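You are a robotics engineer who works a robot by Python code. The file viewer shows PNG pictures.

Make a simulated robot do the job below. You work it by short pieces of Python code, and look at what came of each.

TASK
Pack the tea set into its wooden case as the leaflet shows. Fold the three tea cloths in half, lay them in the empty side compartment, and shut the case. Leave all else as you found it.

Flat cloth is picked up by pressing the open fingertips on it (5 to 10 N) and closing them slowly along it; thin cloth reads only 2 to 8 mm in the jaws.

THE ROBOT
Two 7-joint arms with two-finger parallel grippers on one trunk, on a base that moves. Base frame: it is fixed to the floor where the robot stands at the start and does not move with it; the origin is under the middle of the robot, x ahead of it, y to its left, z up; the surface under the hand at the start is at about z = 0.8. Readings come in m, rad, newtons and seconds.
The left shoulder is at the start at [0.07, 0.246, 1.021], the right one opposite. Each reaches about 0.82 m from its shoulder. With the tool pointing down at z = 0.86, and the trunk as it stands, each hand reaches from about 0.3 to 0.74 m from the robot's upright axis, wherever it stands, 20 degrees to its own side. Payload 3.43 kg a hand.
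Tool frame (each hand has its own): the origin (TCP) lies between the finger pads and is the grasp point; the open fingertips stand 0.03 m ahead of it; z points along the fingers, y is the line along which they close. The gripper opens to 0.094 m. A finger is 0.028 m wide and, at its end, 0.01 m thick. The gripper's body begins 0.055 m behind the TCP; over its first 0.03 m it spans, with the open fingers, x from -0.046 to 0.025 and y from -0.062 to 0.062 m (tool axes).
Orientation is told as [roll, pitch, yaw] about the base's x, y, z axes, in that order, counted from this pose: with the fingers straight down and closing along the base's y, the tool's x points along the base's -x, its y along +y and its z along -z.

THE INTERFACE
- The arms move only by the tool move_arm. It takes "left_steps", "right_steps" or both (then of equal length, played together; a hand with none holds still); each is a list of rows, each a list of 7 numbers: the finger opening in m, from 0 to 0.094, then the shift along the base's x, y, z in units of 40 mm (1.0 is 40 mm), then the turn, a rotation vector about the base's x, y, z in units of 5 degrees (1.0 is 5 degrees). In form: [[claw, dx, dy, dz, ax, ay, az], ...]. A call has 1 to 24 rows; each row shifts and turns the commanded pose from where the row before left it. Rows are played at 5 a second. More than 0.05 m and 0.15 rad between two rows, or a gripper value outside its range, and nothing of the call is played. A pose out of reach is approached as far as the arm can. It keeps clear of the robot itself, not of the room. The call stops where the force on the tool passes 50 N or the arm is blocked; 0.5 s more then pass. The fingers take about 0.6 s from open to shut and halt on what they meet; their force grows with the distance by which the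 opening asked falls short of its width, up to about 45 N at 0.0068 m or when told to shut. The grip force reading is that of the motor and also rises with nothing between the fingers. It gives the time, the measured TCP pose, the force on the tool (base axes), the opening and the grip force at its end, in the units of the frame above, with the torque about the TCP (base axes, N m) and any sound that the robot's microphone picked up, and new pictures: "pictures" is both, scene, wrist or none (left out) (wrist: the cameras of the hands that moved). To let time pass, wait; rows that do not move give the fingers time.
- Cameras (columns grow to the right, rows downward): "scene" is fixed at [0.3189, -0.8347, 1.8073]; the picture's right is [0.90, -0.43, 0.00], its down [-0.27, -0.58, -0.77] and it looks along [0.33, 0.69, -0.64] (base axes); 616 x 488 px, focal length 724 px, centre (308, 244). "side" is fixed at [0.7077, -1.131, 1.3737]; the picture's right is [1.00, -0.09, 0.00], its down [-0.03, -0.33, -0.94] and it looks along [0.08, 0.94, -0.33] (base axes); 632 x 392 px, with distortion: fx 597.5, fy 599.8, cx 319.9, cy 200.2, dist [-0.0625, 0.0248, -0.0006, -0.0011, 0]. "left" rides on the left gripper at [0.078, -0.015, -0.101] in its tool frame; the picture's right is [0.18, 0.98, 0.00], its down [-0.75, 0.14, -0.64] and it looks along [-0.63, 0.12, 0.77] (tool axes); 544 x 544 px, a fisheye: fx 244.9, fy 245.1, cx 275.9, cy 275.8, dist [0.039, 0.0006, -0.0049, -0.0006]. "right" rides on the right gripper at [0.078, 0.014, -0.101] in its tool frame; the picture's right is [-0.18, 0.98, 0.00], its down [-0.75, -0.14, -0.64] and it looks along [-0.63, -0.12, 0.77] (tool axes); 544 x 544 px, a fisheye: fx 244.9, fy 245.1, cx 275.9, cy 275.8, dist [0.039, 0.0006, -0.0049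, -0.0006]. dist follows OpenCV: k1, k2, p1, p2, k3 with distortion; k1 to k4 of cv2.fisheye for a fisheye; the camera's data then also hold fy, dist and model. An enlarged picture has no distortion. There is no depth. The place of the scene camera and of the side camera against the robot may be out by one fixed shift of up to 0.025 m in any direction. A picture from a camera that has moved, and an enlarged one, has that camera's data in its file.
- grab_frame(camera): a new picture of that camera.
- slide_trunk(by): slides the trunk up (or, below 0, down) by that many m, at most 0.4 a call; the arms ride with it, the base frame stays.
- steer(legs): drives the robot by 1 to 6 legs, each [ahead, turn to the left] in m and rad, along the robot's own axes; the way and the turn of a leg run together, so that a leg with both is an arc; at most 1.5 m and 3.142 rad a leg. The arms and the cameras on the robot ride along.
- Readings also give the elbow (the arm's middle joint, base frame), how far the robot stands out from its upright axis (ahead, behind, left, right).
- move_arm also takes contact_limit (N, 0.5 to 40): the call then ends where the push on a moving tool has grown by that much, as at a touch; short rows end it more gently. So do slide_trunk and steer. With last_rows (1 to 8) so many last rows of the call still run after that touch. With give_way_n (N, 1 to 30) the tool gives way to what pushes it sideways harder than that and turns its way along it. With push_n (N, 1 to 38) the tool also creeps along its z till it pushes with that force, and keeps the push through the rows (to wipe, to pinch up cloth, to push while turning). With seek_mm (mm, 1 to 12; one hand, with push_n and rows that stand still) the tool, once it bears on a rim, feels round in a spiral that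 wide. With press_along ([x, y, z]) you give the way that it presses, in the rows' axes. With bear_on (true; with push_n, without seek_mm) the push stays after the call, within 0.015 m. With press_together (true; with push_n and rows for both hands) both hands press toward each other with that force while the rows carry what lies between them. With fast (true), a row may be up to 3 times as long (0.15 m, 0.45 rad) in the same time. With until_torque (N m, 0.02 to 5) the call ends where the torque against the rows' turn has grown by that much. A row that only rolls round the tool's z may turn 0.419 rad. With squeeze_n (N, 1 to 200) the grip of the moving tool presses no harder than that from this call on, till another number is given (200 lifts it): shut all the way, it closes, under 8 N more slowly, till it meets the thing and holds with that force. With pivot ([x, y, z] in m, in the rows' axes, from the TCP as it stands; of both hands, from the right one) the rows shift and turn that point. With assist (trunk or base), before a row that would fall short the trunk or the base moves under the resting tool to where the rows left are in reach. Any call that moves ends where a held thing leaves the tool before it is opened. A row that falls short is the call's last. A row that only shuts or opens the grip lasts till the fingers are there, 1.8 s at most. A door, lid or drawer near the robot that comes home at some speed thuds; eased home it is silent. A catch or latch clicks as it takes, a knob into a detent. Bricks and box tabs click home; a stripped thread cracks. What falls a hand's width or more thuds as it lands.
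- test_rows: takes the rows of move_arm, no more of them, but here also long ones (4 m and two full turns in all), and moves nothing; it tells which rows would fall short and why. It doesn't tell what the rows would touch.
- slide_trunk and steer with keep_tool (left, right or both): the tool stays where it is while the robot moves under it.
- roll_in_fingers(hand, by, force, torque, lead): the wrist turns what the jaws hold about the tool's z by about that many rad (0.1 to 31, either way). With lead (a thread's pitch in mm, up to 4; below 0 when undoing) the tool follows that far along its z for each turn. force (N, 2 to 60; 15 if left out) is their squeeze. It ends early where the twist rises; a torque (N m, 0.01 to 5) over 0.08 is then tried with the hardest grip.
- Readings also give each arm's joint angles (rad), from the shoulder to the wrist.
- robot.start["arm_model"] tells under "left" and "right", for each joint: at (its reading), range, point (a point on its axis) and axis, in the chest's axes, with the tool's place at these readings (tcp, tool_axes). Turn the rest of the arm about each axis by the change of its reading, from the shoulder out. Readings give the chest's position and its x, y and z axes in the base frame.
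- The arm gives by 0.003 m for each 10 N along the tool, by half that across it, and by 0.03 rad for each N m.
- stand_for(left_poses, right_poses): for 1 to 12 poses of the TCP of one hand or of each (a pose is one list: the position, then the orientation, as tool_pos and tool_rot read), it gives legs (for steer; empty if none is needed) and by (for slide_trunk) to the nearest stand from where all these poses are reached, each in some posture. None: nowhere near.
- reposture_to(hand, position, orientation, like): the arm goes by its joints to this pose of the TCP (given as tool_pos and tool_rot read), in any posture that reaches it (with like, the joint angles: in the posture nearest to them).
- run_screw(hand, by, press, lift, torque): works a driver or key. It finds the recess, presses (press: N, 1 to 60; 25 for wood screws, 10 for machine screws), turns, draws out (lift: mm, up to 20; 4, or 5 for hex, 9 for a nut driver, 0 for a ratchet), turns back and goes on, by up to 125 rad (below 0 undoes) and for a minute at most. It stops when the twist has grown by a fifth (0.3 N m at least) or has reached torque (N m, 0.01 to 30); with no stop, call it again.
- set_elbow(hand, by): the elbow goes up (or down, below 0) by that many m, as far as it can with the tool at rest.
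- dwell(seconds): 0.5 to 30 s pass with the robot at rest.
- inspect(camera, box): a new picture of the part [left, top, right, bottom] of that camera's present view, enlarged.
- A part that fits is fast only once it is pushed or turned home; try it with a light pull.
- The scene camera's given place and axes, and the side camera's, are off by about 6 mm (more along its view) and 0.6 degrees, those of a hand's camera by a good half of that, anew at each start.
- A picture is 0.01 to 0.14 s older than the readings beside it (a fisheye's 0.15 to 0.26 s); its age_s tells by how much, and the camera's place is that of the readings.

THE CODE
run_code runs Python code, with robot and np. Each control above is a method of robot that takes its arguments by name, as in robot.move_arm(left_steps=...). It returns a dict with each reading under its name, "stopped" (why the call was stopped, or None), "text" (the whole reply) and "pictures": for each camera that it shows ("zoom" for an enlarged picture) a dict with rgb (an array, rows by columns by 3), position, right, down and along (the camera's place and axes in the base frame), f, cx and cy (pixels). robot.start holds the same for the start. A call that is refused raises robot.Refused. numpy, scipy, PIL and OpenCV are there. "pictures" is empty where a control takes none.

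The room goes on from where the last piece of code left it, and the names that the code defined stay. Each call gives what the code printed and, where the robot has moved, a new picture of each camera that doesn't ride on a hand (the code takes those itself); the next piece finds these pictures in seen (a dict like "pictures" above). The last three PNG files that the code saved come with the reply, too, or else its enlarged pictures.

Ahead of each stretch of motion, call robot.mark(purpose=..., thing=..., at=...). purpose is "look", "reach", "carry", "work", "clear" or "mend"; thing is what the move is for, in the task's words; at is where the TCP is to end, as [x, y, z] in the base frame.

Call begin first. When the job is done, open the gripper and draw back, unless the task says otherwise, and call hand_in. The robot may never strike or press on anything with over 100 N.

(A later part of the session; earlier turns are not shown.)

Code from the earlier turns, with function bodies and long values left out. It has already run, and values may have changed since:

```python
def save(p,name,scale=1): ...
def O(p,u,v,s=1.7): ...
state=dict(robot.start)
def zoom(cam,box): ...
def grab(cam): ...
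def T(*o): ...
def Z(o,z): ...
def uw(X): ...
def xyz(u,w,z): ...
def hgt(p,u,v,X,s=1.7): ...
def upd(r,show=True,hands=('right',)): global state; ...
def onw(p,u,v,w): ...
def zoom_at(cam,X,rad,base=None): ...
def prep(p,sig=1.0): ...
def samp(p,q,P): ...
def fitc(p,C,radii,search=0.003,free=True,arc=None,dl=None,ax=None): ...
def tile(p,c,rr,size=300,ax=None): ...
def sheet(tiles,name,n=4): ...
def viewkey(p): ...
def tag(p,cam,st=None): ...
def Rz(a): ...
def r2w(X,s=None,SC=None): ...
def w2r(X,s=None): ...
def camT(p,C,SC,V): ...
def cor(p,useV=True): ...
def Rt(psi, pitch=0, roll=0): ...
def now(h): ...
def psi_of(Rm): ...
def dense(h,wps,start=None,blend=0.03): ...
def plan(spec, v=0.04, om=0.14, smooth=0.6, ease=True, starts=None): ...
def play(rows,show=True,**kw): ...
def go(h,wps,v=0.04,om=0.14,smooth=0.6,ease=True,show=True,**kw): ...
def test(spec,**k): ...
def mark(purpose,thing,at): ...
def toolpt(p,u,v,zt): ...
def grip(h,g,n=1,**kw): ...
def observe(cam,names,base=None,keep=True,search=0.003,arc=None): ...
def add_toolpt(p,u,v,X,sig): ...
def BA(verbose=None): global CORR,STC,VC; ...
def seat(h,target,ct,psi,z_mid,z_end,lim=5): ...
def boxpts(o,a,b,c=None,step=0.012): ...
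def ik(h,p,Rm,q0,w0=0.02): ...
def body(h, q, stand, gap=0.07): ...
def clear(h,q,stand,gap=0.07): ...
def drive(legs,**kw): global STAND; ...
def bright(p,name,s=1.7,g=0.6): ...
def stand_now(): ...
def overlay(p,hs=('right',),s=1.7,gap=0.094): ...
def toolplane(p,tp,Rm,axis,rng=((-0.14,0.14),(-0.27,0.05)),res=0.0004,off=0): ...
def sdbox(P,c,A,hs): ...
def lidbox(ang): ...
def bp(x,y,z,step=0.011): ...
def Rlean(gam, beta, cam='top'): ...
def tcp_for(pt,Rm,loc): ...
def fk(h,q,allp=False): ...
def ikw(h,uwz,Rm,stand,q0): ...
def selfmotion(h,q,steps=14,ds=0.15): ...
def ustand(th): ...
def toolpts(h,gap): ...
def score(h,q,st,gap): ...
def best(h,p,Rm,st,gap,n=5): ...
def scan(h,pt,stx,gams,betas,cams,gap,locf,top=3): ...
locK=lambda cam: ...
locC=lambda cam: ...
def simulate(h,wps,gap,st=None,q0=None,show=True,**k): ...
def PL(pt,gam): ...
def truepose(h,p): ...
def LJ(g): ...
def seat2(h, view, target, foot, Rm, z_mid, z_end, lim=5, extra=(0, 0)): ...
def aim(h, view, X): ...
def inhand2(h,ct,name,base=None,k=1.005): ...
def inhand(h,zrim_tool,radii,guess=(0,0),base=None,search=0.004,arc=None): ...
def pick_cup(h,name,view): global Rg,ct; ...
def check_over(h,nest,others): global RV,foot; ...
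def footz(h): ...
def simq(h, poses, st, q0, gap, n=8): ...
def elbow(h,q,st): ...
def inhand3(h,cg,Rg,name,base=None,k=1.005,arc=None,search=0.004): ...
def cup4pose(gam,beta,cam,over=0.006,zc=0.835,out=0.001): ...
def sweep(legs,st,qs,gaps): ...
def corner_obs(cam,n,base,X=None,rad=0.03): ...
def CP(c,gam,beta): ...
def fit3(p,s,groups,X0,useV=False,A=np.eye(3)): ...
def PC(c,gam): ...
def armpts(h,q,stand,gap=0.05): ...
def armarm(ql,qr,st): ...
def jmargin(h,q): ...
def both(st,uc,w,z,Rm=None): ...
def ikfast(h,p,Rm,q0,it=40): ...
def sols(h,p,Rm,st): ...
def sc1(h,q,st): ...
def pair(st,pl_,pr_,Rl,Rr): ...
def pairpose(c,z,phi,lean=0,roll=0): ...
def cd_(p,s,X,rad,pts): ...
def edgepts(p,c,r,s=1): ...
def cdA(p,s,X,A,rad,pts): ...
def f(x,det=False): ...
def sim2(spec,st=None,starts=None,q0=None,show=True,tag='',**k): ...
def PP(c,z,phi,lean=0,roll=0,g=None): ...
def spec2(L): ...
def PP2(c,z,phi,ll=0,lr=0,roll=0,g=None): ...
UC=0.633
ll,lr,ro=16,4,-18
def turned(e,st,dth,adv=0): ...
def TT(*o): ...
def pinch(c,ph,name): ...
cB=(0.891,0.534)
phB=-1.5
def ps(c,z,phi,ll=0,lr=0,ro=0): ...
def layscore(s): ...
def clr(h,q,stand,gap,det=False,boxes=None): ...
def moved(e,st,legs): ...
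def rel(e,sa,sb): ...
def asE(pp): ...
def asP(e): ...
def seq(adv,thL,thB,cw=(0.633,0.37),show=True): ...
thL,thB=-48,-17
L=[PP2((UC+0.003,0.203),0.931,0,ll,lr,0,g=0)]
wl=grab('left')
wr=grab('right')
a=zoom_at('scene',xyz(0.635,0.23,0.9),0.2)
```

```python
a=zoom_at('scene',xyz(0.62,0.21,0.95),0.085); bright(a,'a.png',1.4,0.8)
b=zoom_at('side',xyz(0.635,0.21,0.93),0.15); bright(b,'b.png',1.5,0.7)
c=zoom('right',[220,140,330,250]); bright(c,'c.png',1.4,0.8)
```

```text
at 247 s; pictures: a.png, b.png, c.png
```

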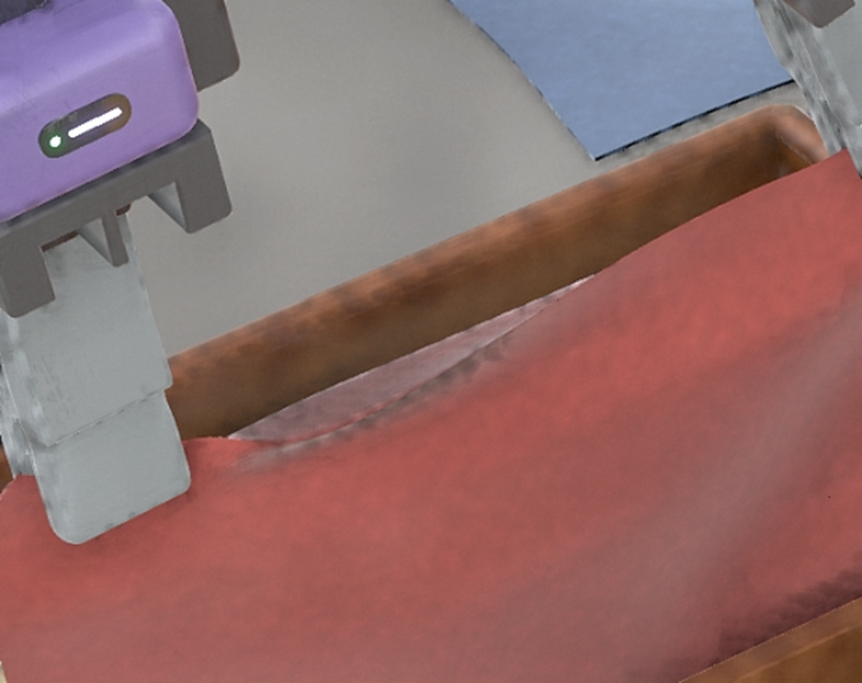

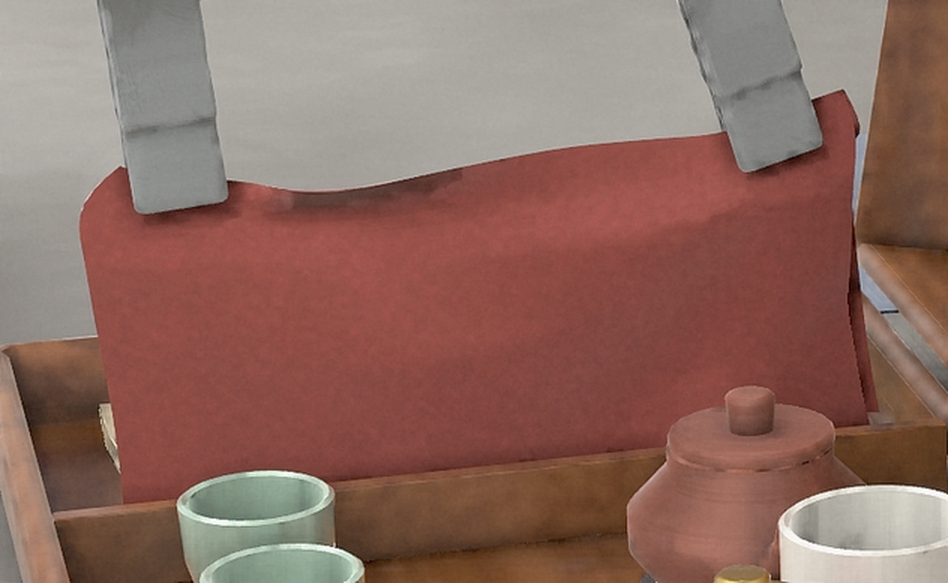

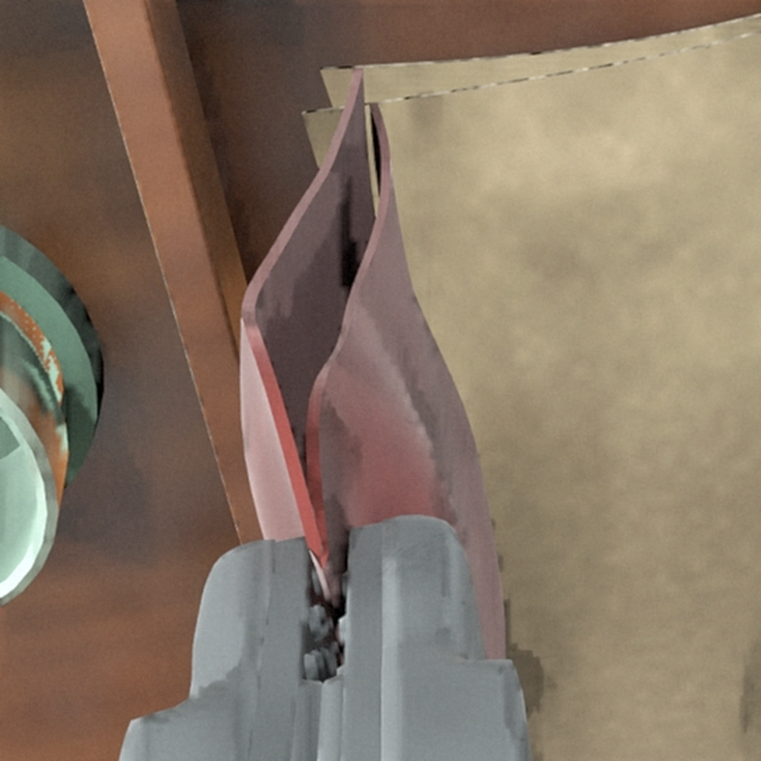

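```python
HS=0.0978
U2=UC+0.003
L=[PP2((U2,0.204),0.926,0,ll,lr,0,g=0),PP2((U2,0.217),0.914,0,ll,lr,ro*0.15,g=0),PP2((U2,0.264),0.870,0,ll,lr,ro*0.6,g=0),PP2((U2,0.310),0.829,0,ll,lr,ro,g=0)]
q,e,w_=sim2(spec2(L),v=0.011,smooth=0.3)
mark('carry','red tea cloth',L[-1][0][0])
r=play(plan(spec2(L),v=0.011,smooth=0.3))
wl=grab('left'); wr=grab('right'); bright(wl,'l.png',1.6,0.8); bright(wr,'r.png',1.6,0.8)
a=zoom_at('scene',xyz(0.635,0.26,0.84),0.18); bright(a,'a.png',1.3,0.8)
```

```text
16 rows; err {'l': 0.0, 'r': 0.0} jm {'l': 0.78, 'r': 0.61} dq {'l': 0.05, 'r': 0.05} 
    q [1.11 0.93 1.55 2.24 0.21 1.62 1.73] [ 1.4   0.2   1.24  2.14 -1.44 -1.99  1.84] 
    {'l:fin-case': (0.013, 15), 'l:fin-wL': (0.015, 15), 'l:body-lid': (0.016, 13), 'r:fin-case': (0.016, 15), 'r:fin-wL': (0.017, 15), 'r:fin-wN': (0.027, 15)}
t=251.1 stopped=None
 left uw=[0.7282 0.3201 0.8562] rot=[  18.1   15.9 -165.8] F=[-3.1, -2.1, -0.5] T=[0.1, 0.28, 0.0] gap=0.0025 gf=44.9
   q=[1.119, 0.93, 1.545, 2.246, 0.22, 1.613, 1.738] elbow=[0.8493 0.6635 1.086 ]
 right uw=[0.5383 0.3196 0.8579] rot=[-18.   -4.2  14. ] F=[3.7, 1.9, 1.6] T=[-0.02, -0.16, 0.05] gap=0.0022 gf=44.6
   q=[1.405, 0.208, 1.248, 2.145, -1.436, -1.997, 1.847] elbow=[0.3687 0.0911 1.115 ]
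 base [0.1972, 0.6062, -0.592] chest [0.3411 0.5406 1.1724]
 left joints allow a turn about the tool's z of: [6.283, -2.094] | right joints allow a turn about the tool's z of: [1.222, -4.887]
at 251 s; pictures: scene, side, l.png, r.png, a.png
```

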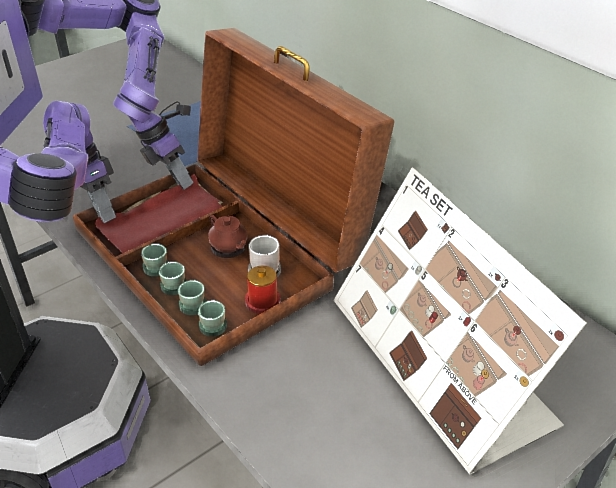

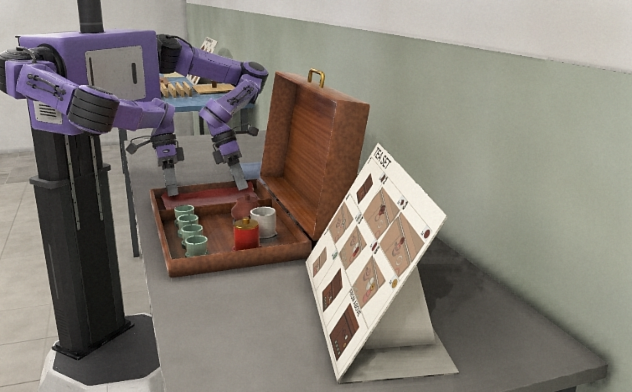

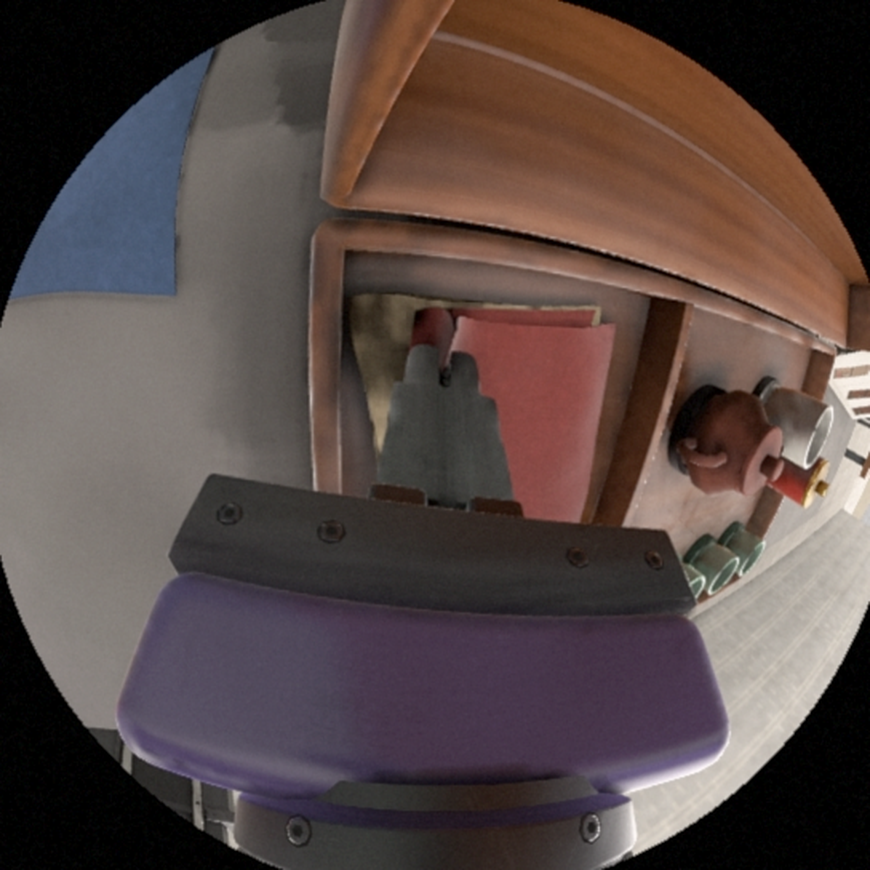

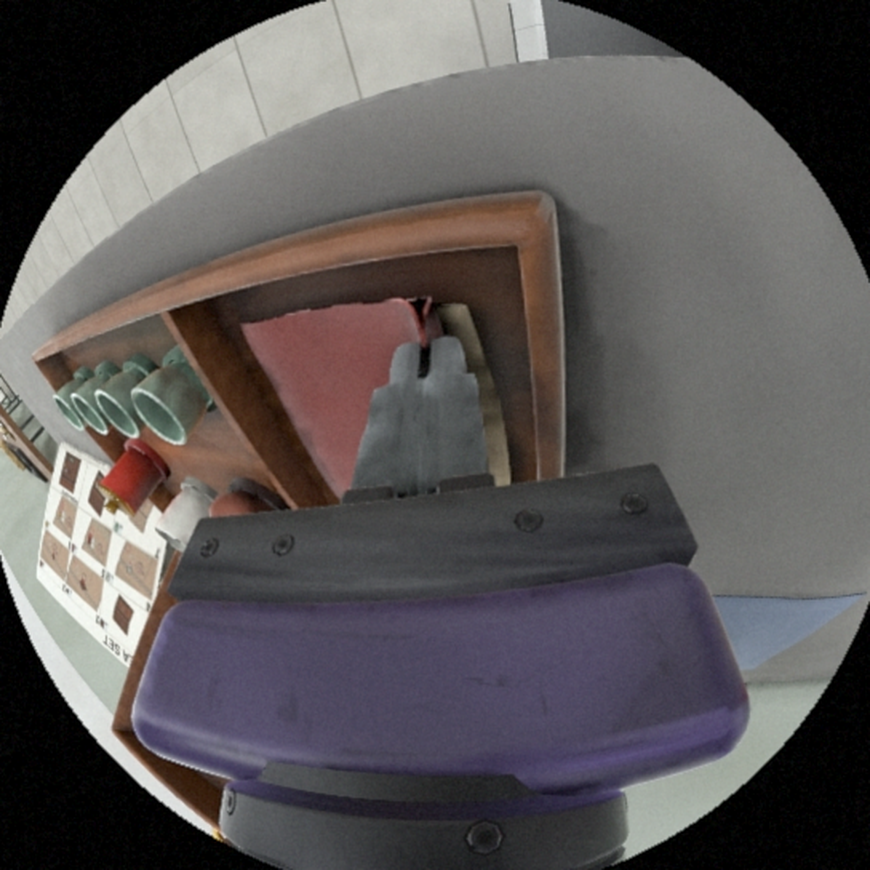

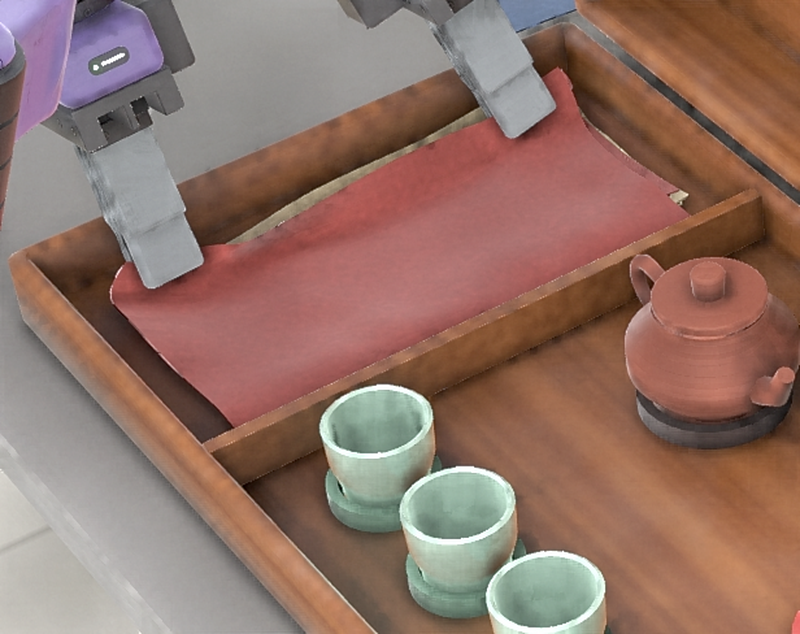

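```python
HS=0.096
mark('clear','red tea cloth',PP2((0.64,0.36),0.94,0,ll,lr,-6)[0][0])
rows=plan(spec2([PP2((U2,0.310),0.828,0,ll,lr,ro,g=0.0)]),v=0.01,ease=False)
rows={h:np.vstack([x,[[0.013,0,0,0,0,0,0],[0.024,0,0,0,0,0,0]]]) for h,x in rows.items()}
print(rows['left'].round(3))
r=play(rows,show=False)
Lrel=[PP2((U2,0.323),0.862,0,ll,lr,ro,g=0.024),PP2((0.64,0.36),0.94,0,ll,lr,-6,g=0.05)]
r=play(plan(spec2(Lrel),v=0.025,smooth=0.4))
wl=grab('left'); wr=grab('right'); bright(wl,'l.png',1.6,0.8); bright(wr,'r.png',1.6,0.8)
a=zoom_at('scene',xyz(0.635,0.26,0.84),0.18); bright(a,'a.png',1.3,0.8)
```

```text
[[ 0.    -0.048 -0.032 -0.019  0.026 -0.02  -0.007]
 [ 0.013  0.     0.     0.     0.     0.     0.   ]
 [ 0.024  0.     0.     0.     0.     0.     0.   ]]
t=258.8 stopped=None
 left uw=[0.7296 0.3637 0.9694] rot=[   6.3   16.  -165.8] F=[1.3, -1.0, -0.5] T=[0.14, 0.17, 0.03] gap=0.0505 gf=0.1
   q=[1.414, 0.984, 1.637, 2.382, 0.482, 2.058, 1.51] elbow=[0.8612 0.6656 1.148 ]
 right uw=[0.5438 0.3636 0.9701] rot=[-5.8 -4.2 13.9] F=[-0.8, 0.3, 0.5] T=[-0.02, -0.08, -0.04] gap=0.0502 gf=0.0
   q=[1.538, 0.216, 1.538, 2.225, -1.073, -1.988, 1.831] elbow=[0.3719 0.0872 1.164 ]
 base [0.1972, 0.6062, -0.592] chest [0.3412 0.5408 1.175 ]
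 left joints allow a turn about the tool's z of: [4.887, -2.269] | right joints allow a turn about the tool's z of: [2.443, -5.236]
at 259 s; pictures: scene, side, l.png, r.png, a.png
```

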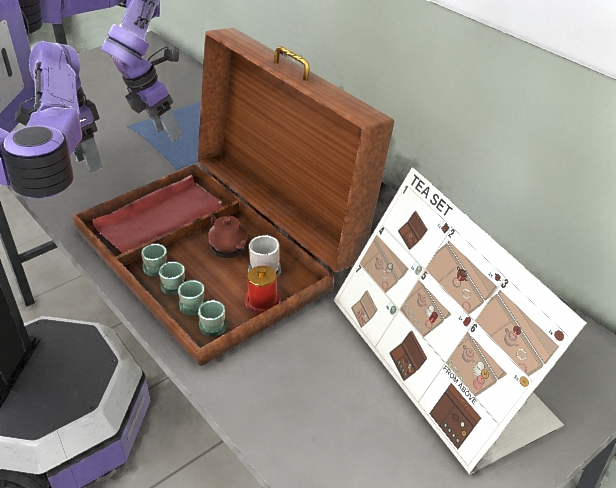

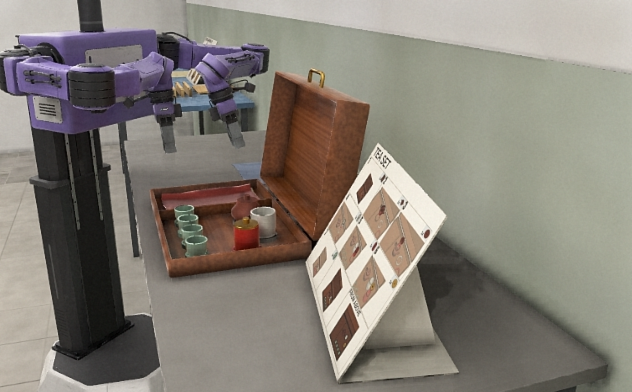

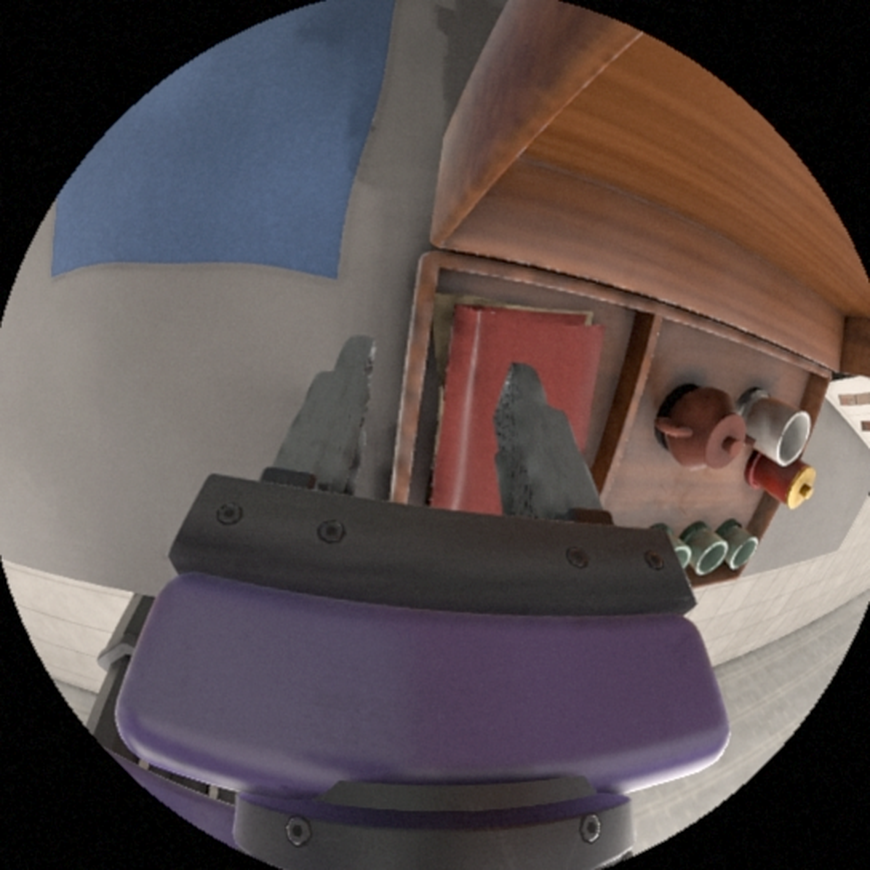

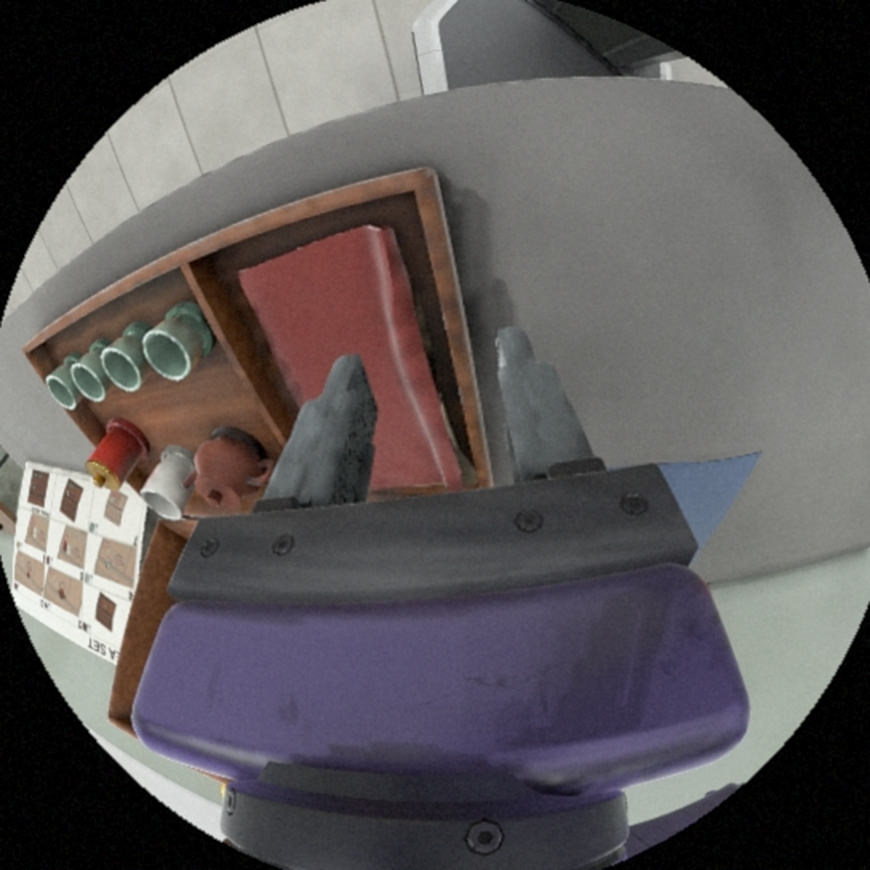

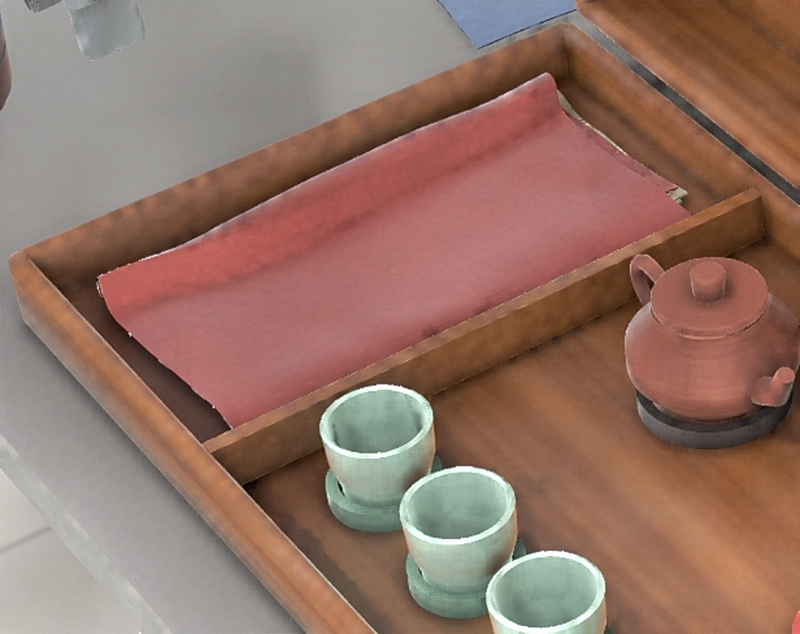

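```python
b=zoom('left',[250,165,400,315]); bright(b,'b.png',1.5,0.8)
c=zoom('right',[140,110,300,270]); bright(c,'c.png',1.5,0.8)
d=zoom_at('side',xyz(0.635,0.28,0.87),0.16); bright(d,'d.png',1.5,0.7)
for nm,o in {'far crest':[O(wl,478,307,1.6),O(a,549,73,1.3)],'near crest':[O(wr,372,226,1.6),O(a,100,279,1.3)],'near free':[O(wr,239,272,1.6)],'far free':[O(wl,607,325,1.6),O(a,692,214,1.3)]}.items():
    x=T(*o) if len(o)>1 else Z(o[0],0.818); print(nm,uw(x if not isinstance(x,tuple) else x[0]))
st=stand_now(); HS=0.097
qs={h:np.array(state[h+'_joint angles']) for h in('left','right')}
e={h:(uw(now(h)[0]),now(h)[1],0.05) for h in qs}
legs=[[0,np.radians(thB-st[2])]]; sweep(legs,st,qs,{'left':0.05,'right':0.05}); e,sB=moved(e,st,legs)
L=[PP(cB,0.85,phB,g=0.055),PP(cB,0.802,phB,g=0.055)]
q,e,_=sim2(spec2(L),st=sB,starts=e,q0=qs,tag='blue',v=0.03,smooth=0.1)
```

```text
far crest [0.7581 0.3232 0.8359]
near crest [0.5069 0.3189 0.8323]
near free [0.5123 0.2085 0.818 ]
far free [0.7634 0.2104 0.8122]
end 0.339 0.54 -17.0 column u max 0.378 {'r:body-chest': 0.025, 'l:body-lid': 0.041, 'l:fin-lid': 0.044, 'r:arm-chest': 0.059, 'l:arm-lid': 0.096}
blue 12 rows; err {'l': 0.0001, 'r': 0.0} jm {'l': 0.82, 'r': 0.3} dq {'l': 0.2, 'r': 0.13} 
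    q [1.28 0.42 1.61 0.99 0.91 1.62 0.37] [ 1.22 -0.11  1.52  1.21 -1.36 -1.73  1.61] 
    {'l:body-wall': (0.033, 9), 'r:body-chest': (0.034, 0), 'armarm': (0.046, 11), 'r:arm-chest': (0.069, 0), 'l:arm-wall': (0.084, 9), 'r:arm-lid': (0.087, 10)}
at 259 s; pictures: b.png, c.png, d.png
```

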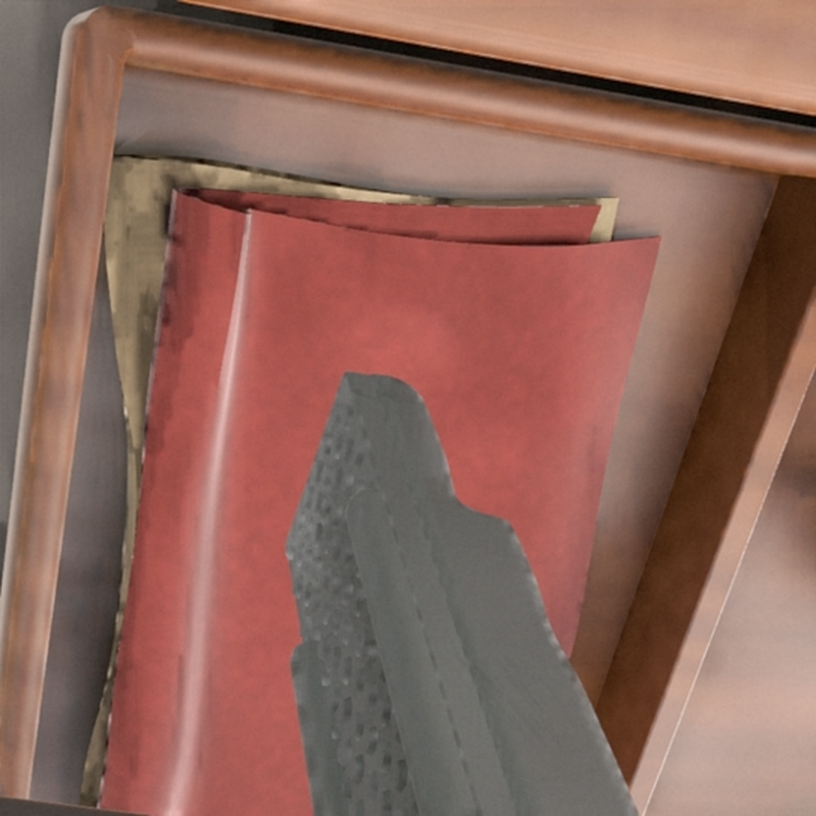

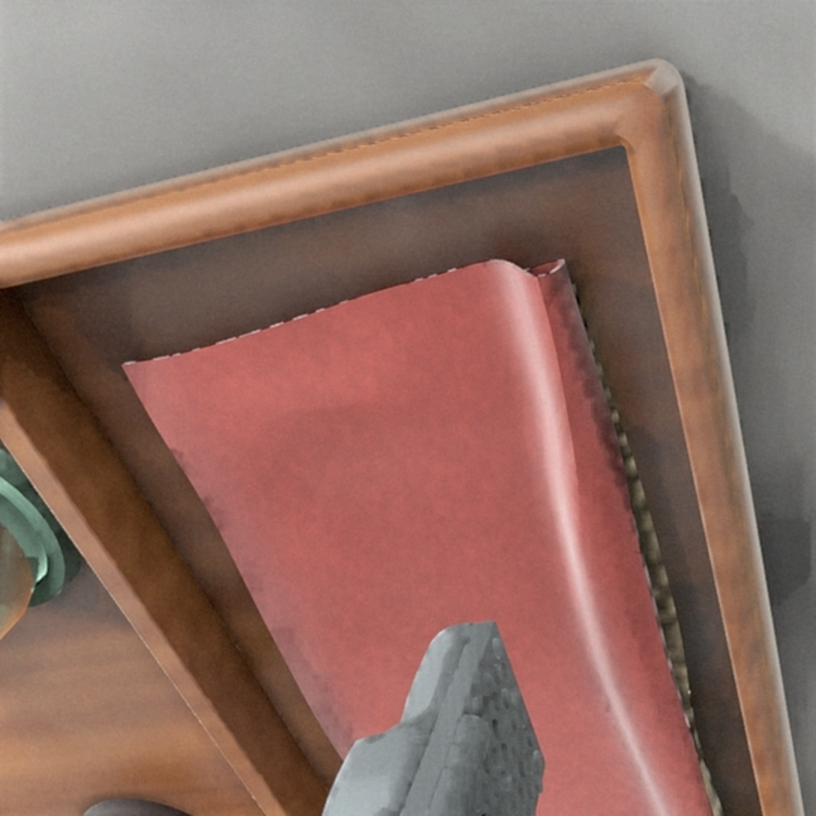

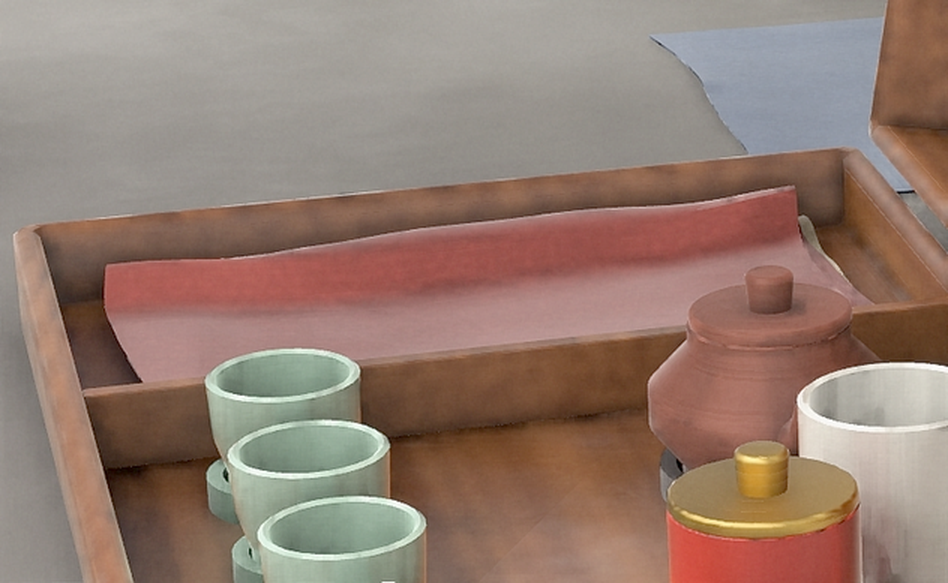

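```python
A_=PP(cB,0.85,phB,g=0.055)
mark('reach','blue tea cloth',A_[0][0])
r=drive(legs); print(stand_now())
sp=spec2([A_]); q,e,w_=sim2(sp,v=0.035); test(sp,v=0.035)
assert min(v[0] for v in w_.values())>0.02
r=play(plan(sp,v=0.035))
wl=grab('left'); wr=grab('right'); bright(wl,'l.png',1.6,0.8); bright(wr,'r.png',1.6,0.8)
```

```text
t=261.1 stopped=None
 left uw=[0.7662 0.5835 0.9695] rot=[   5.8   15.8 -135.7] F=[1.3, -0.3, -0.4] T=[0.04, 0.19, 0.02] gap=0.0505 gf=0.0
   q=[1.417, 0.981, 1.637, 2.377, 0.49, 2.061, 1.504] elbow=[0.7282 0.9098 1.149 ]
 right uw=[0.6053 0.4903 0.9696] rot=[-5.8 -4.1 44.1] F=[-1.3, 0.0, 0.0] T=[-0.01, -0.15, -0.03] gap=0.0502 gf=0.1
   q=[1.538, 0.215, 1.536, 2.224, -1.073, -1.986, 1.829] elbow=[0.5958 0.1645 1.164 ]
 base [0.1966, 0.6049, -0.064] chest [0.3411 0.5409 1.175 ]
(np.float64(0.33878423482693243), np.float64(0.5400593389195559), np.float64(-17.902696515561328), np.float64(1.175))
 9 rows; err {'l': 0.0001, 'r': 0.0} jm {'l': 0.84, 'r': 0.29} dq {'l': 0.22, 'r': 0.15} 
    q [1.36 0.5  1.6  1.1  0.91 1.72 0.37] [ 1.31 -0.11  1.55  1.27 -1.26 -1.82  1.67] 
    {'l:body-wall': (0.033, 8), 'r:body-chest': (0.035, 0), 'armarm': (0.049, 0), 'r:arm-chest': (0.071, 0), 'l:arm-wall': (0.084, 8), 'r:arm-lid': (0.09, 8)}
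9 rows: every row is in reach
t=263.4 stopped=None
 left uw=[0.9899 0.5306 0.8802] rot=[   0.1   -0.3 -167.4] F=[0.2, 0.0, 0.4] T=[-0.01, 0.02, 0.0] gap=0.0533 gf=0.1
   q=[1.368, 0.494, 1.597, 1.098, 0.923, 1.717, 0.374] elbow=[0.7689 0.7778 1.122 ]
 right uw=[0.7962 0.5362 0.8798] rot=[ 0.1  0.1 12.8] F=[-0.6, -0.4, 0.3] T=[0.04, -0.08, -0.01] gap=0.0533 gf=0.1
   q=[1.311, -0.106, 1.548, 1.267, -1.251, -1.81, 1.663] elbow=[0.6111 0.2576 1.101 ]
 base [0.1966, 0.6049, -0.064] chest [0.341  0.5408 1.1751]
 left joints allow a turn about the tool's z of: [3.491, -3.142] | right joints allow a turn about the tool's z of: [1.745, -4.712]
at 263 s; pictures: scene, side, l.png, r.png
```

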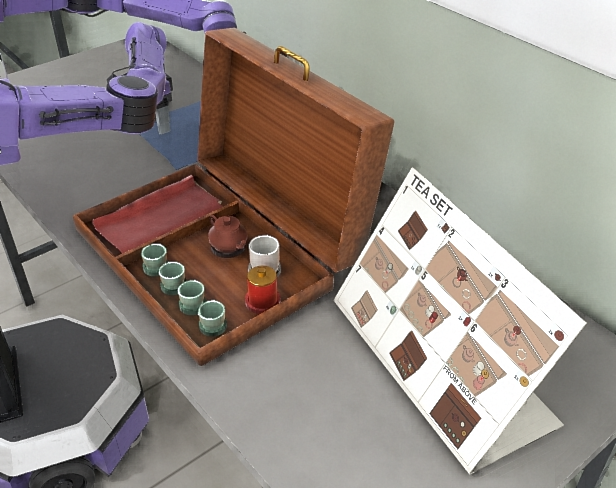

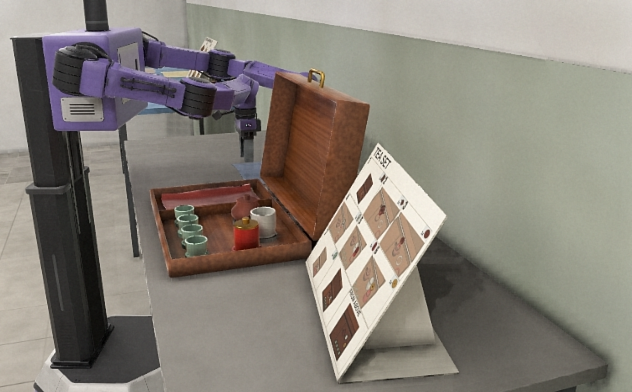

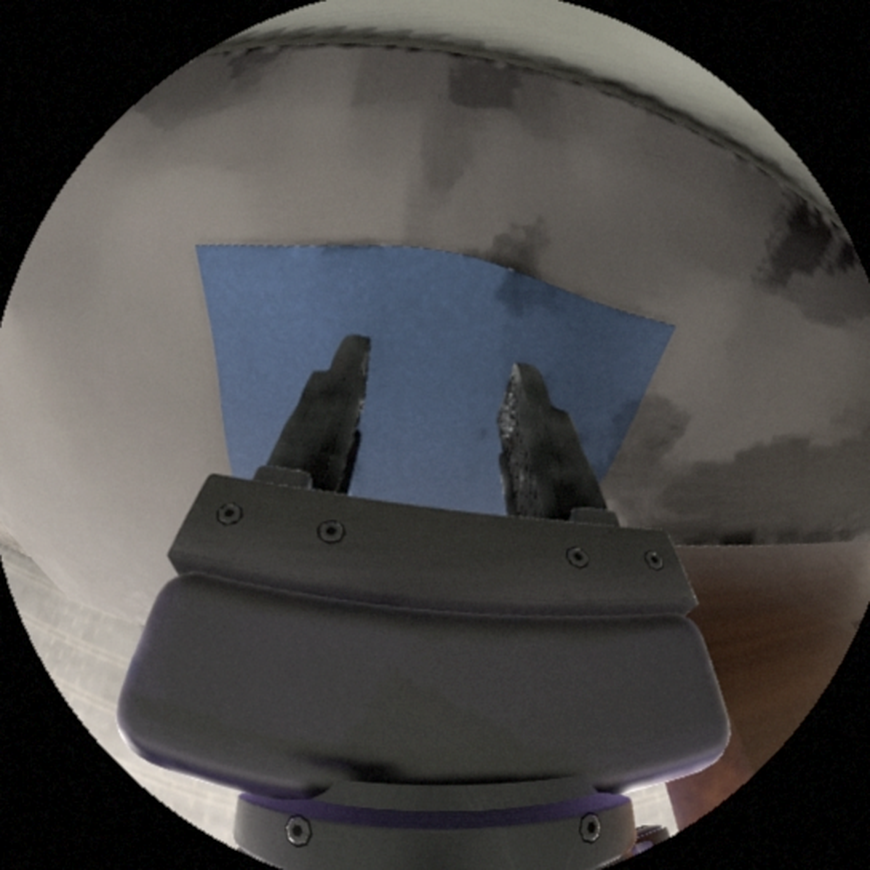

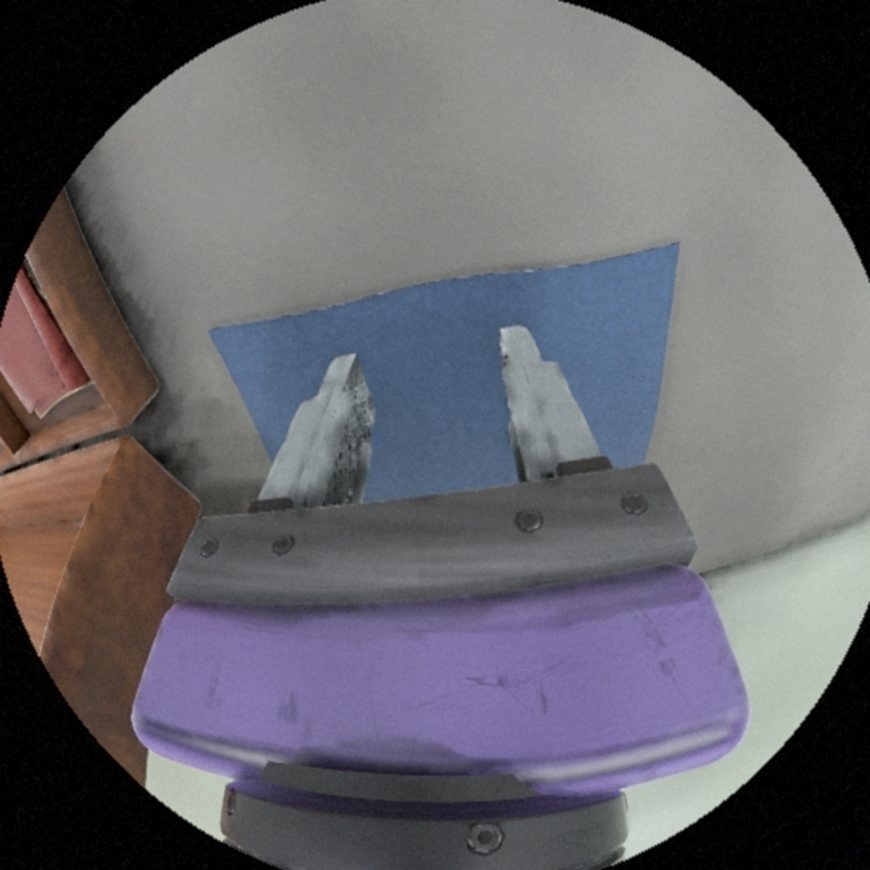

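```python
M={}
for nm,p_,u_,v_ in [('FL',wl,195,245),('FR',wl,676,325),('NR',wr,208,330),('NL',wr,680,241),('mF',wl,445,251),('mN',wr,430,284),('back',wl,470,53)]:
    M[nm]=uw(Z(O(p_,u_,v_,1.6),0.7995)); print(nm,M[nm])
a=(M['FL']+M['FR'])/2; b=(M['NR']+M['NL'])/2; print((a+b)/2,np.degrees(np.arctan2(*(a-b)[[1,0]])),np.linalg.norm(a-b),(M['mF']+M['mN'])/2)
```

```text
FL [1.0208 0.6569 0.7995]
FR [1.0166 0.4066 0.7995]
NR [0.7639 0.4154 0.7995]
NL [0.767  0.6643 0.7995]
mF [1.0261 0.5341 0.7995]
mN [0.7725 0.5383 0.7995]
back [1.1145 0.5386 0.7995]
[0.892  0.5358 0.7995] -1.8314328616697078 0.2533724249995509 [0.8993 0.5362 0.7995]
at 263 s; pictures: none, as the robot has not moved
```

```python
cB=(0.897,0.5357); phB=-1.8; HS=0.097
r=pinch(cB,phB,'blue tea cloth')
wl=grab('left'); wr=grab('right'); bright(wl,'l.png',1.6,0.8); bright(wr,'r.png',1.6,0.8)
```

```text
[0.994  0.533  0.8335] [0.8    0.5389 0.8344] [1.3, 0.2, 1.5] [-0.6, -0.2, 0.4]
t=268.5 stopped=None
 left uw=[0.9958 0.5314 0.8332] rot=[   0.     0.4 -167.5] F=[-0.1, -0.4, 6.9] T=[-0.01, 0.06, 0.02] gap=0.0022 gf=44.9
   q=[1.29, 0.436, 1.595, 0.983, 0.927, 1.609, 0.367] elbow=[0.765  0.7622 1.1   ]
 right uw=[0.8021 0.5384 0.8316] rot=[ 0.1 -0.2 12. ] F=[0.2, -1.1, 7.6] T=[-0.02, -0.09, 0.01] gap=0.0022 gf=45.2
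   q=[1.227, -0.152, 1.506, 1.147, -1.358, -1.709, 1.58] elbow=[0.6056 0.2724 1.079 ]
 base [0.1966, 0.6049, -0.064] chest [0.3395 0.5406 1.1753]
 left_mean force: [0.33, 0.18, 6.26] | right_mean force: [-0.37, -0.47, 6.18] | left joints allow a turn about the tool's z of: [3.316, -2.793] | right joints allow a turn about the tool's z of: [1.396, -4.538]
at 269 s; pictures: scene, side, l.png, r.png
```

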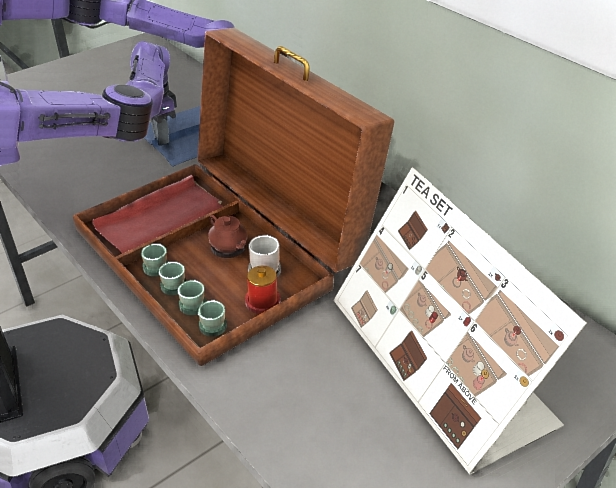

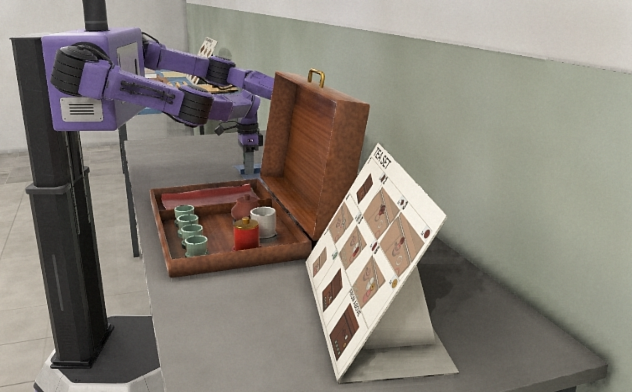

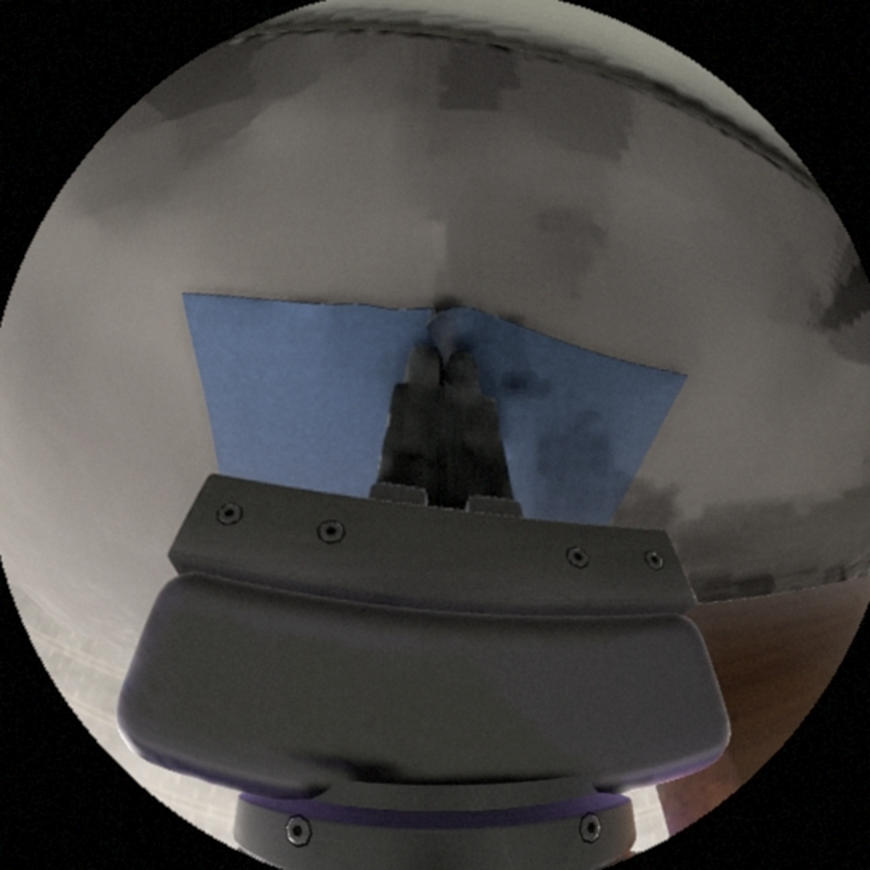

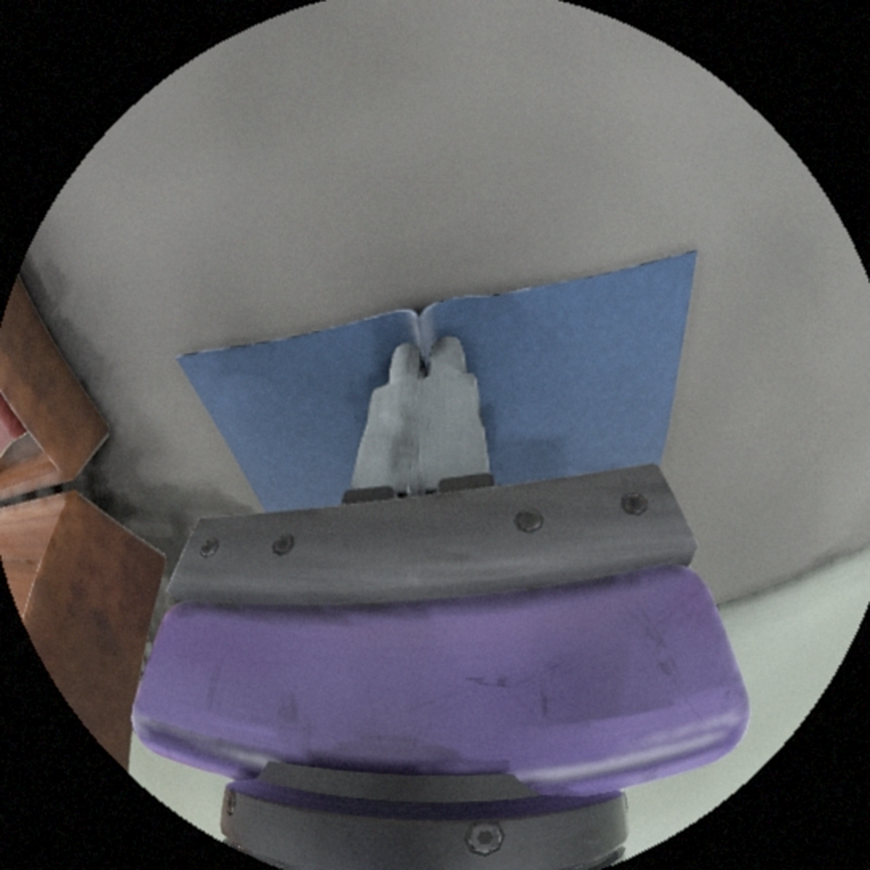

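```python
for nm,p_,u_,v_ in [('FL',wl,182,293),('FR',wl,688,376),('NR',wr,176,356),('NL',wr,697,251)]:
    print(nm,uw(Z(O(p_,u_,v_,1.6),0.7995)))
st=stand_now(); HS=0.097
legs=[[0,np.radians(thL-st[2])]]; _,sL=moved({},st,legs)
A=Rz(np.radians(st[2]-thL)); c1=(A@(np.array([0.635,0.36,0])-[st[0],st[1],0]))[:2]+st[:2]; ph1=2+st[2]-thL; print(c1,ph1)
L=[PP2(cB,0.925,phB,g=0)]+[PP2(np.array(cB)+t*(c1-cB),0.95+0.018*t,phB+t*(ph1-phB),ll*t,lr*t,g=0) for t in (0.25,0.5,0.75,1)]
q,e,w_=sim2(spec2(L),v=0.026,smooth=0.4); sweep(legs,st,q,{'left':0,'right':0})
mark('work','blue tea cloth',L[-1][0][0])
r=play(plan(spec2(L),v=0.026,smooth=0.4))
qs={h:np.array(state[h+'_joint angles']) for h in('left','right')}
sweep(legs,stand_now(),qs,{'left':0,'right':0})
wl=grab('left'); wr=grab('right'); bright(wl,'l.png',1.3,0.8); bright(wr,'r.png',1.3,0.8)
```

```text
FL [1.0196 0.6363 0.7995]
FR [1.015  0.4246 0.7995]
NR [0.7621 0.4328 0.7995]
NL [0.7658 0.6455 0.7995]
[0.685  0.5336] 32.091586249957174
 16 rows; err {'l': 0.0, 'r': 0.0} jm {'l': 0.67, 'r': 0.26} dq {'l': 0.16, 'r': 0.12} 
    q [1.57 0.9  1.58 2.31 0.59 2.2  1.49] [ 1.49  0.31  1.66  2.25 -0.99 -2.01  1.73] 
    {'l:body-wall': (0.027, 3), 'r:body-chest': (0.038, 15), 'armarm': (0.045, 0), 'r:arm-chest': (0.076, 15), 'l:arm-wall': (0.079, 1), 'r:arm-lid': (0.089, 0)}
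end 0.337 0.54 -48.0 column u max 0.379 {'r:body-chest': 0.038, 'l:body-lid': 0.044, 'l:fin-lid': 0.063, 'r:arm-chest': 0.076, 'l:arm-lid': 0.098}
t=272.3 stopped=None
 left uw=[0.7632 0.5826 0.9933] rot=[   0.    15.6 -133.9] F=[0.7, -1.5, 0.1] T=[-0.03, 0.32, 0.03] gap=0.0022 gf=44.9
   q=[1.56, 0.906, 1.578, 2.314, 0.592, 2.18, 1.496] elbow=[0.7407 0.8901 1.175 ]
 right uw=[0.604  0.4822 0.9936] rot=[-0.2 -3.8 46.4] F=[0.5, 1.6, -0.4] T=[0.01, -0.08, -0.08] gap=0.0022 gf=44.9
   q=[1.487, 0.305, 1.642, 2.257, -1.005, -1.995, 1.728] elbow=[0.5836 0.1408 1.155 ]
 base [0.1966, 0.6049, -0.064] chest [0.3414 0.5411 1.1771]
 left joints allow a turn about the tool's z of: [4.887, -2.094] | right joints allow a turn about the tool's z of: [2.618, -5.236]
end 0.339 0.54 -48.0 column u max 0.381 {'r:body-chest': 0.037, 'l:body-lid': 0.043, 'l:fin-lid': 0.062, 'r:arm-chest': 0.074, 'l:arm-lid': 0.097}
at 273 s; pictures: scene, side, l.png, r.png
```

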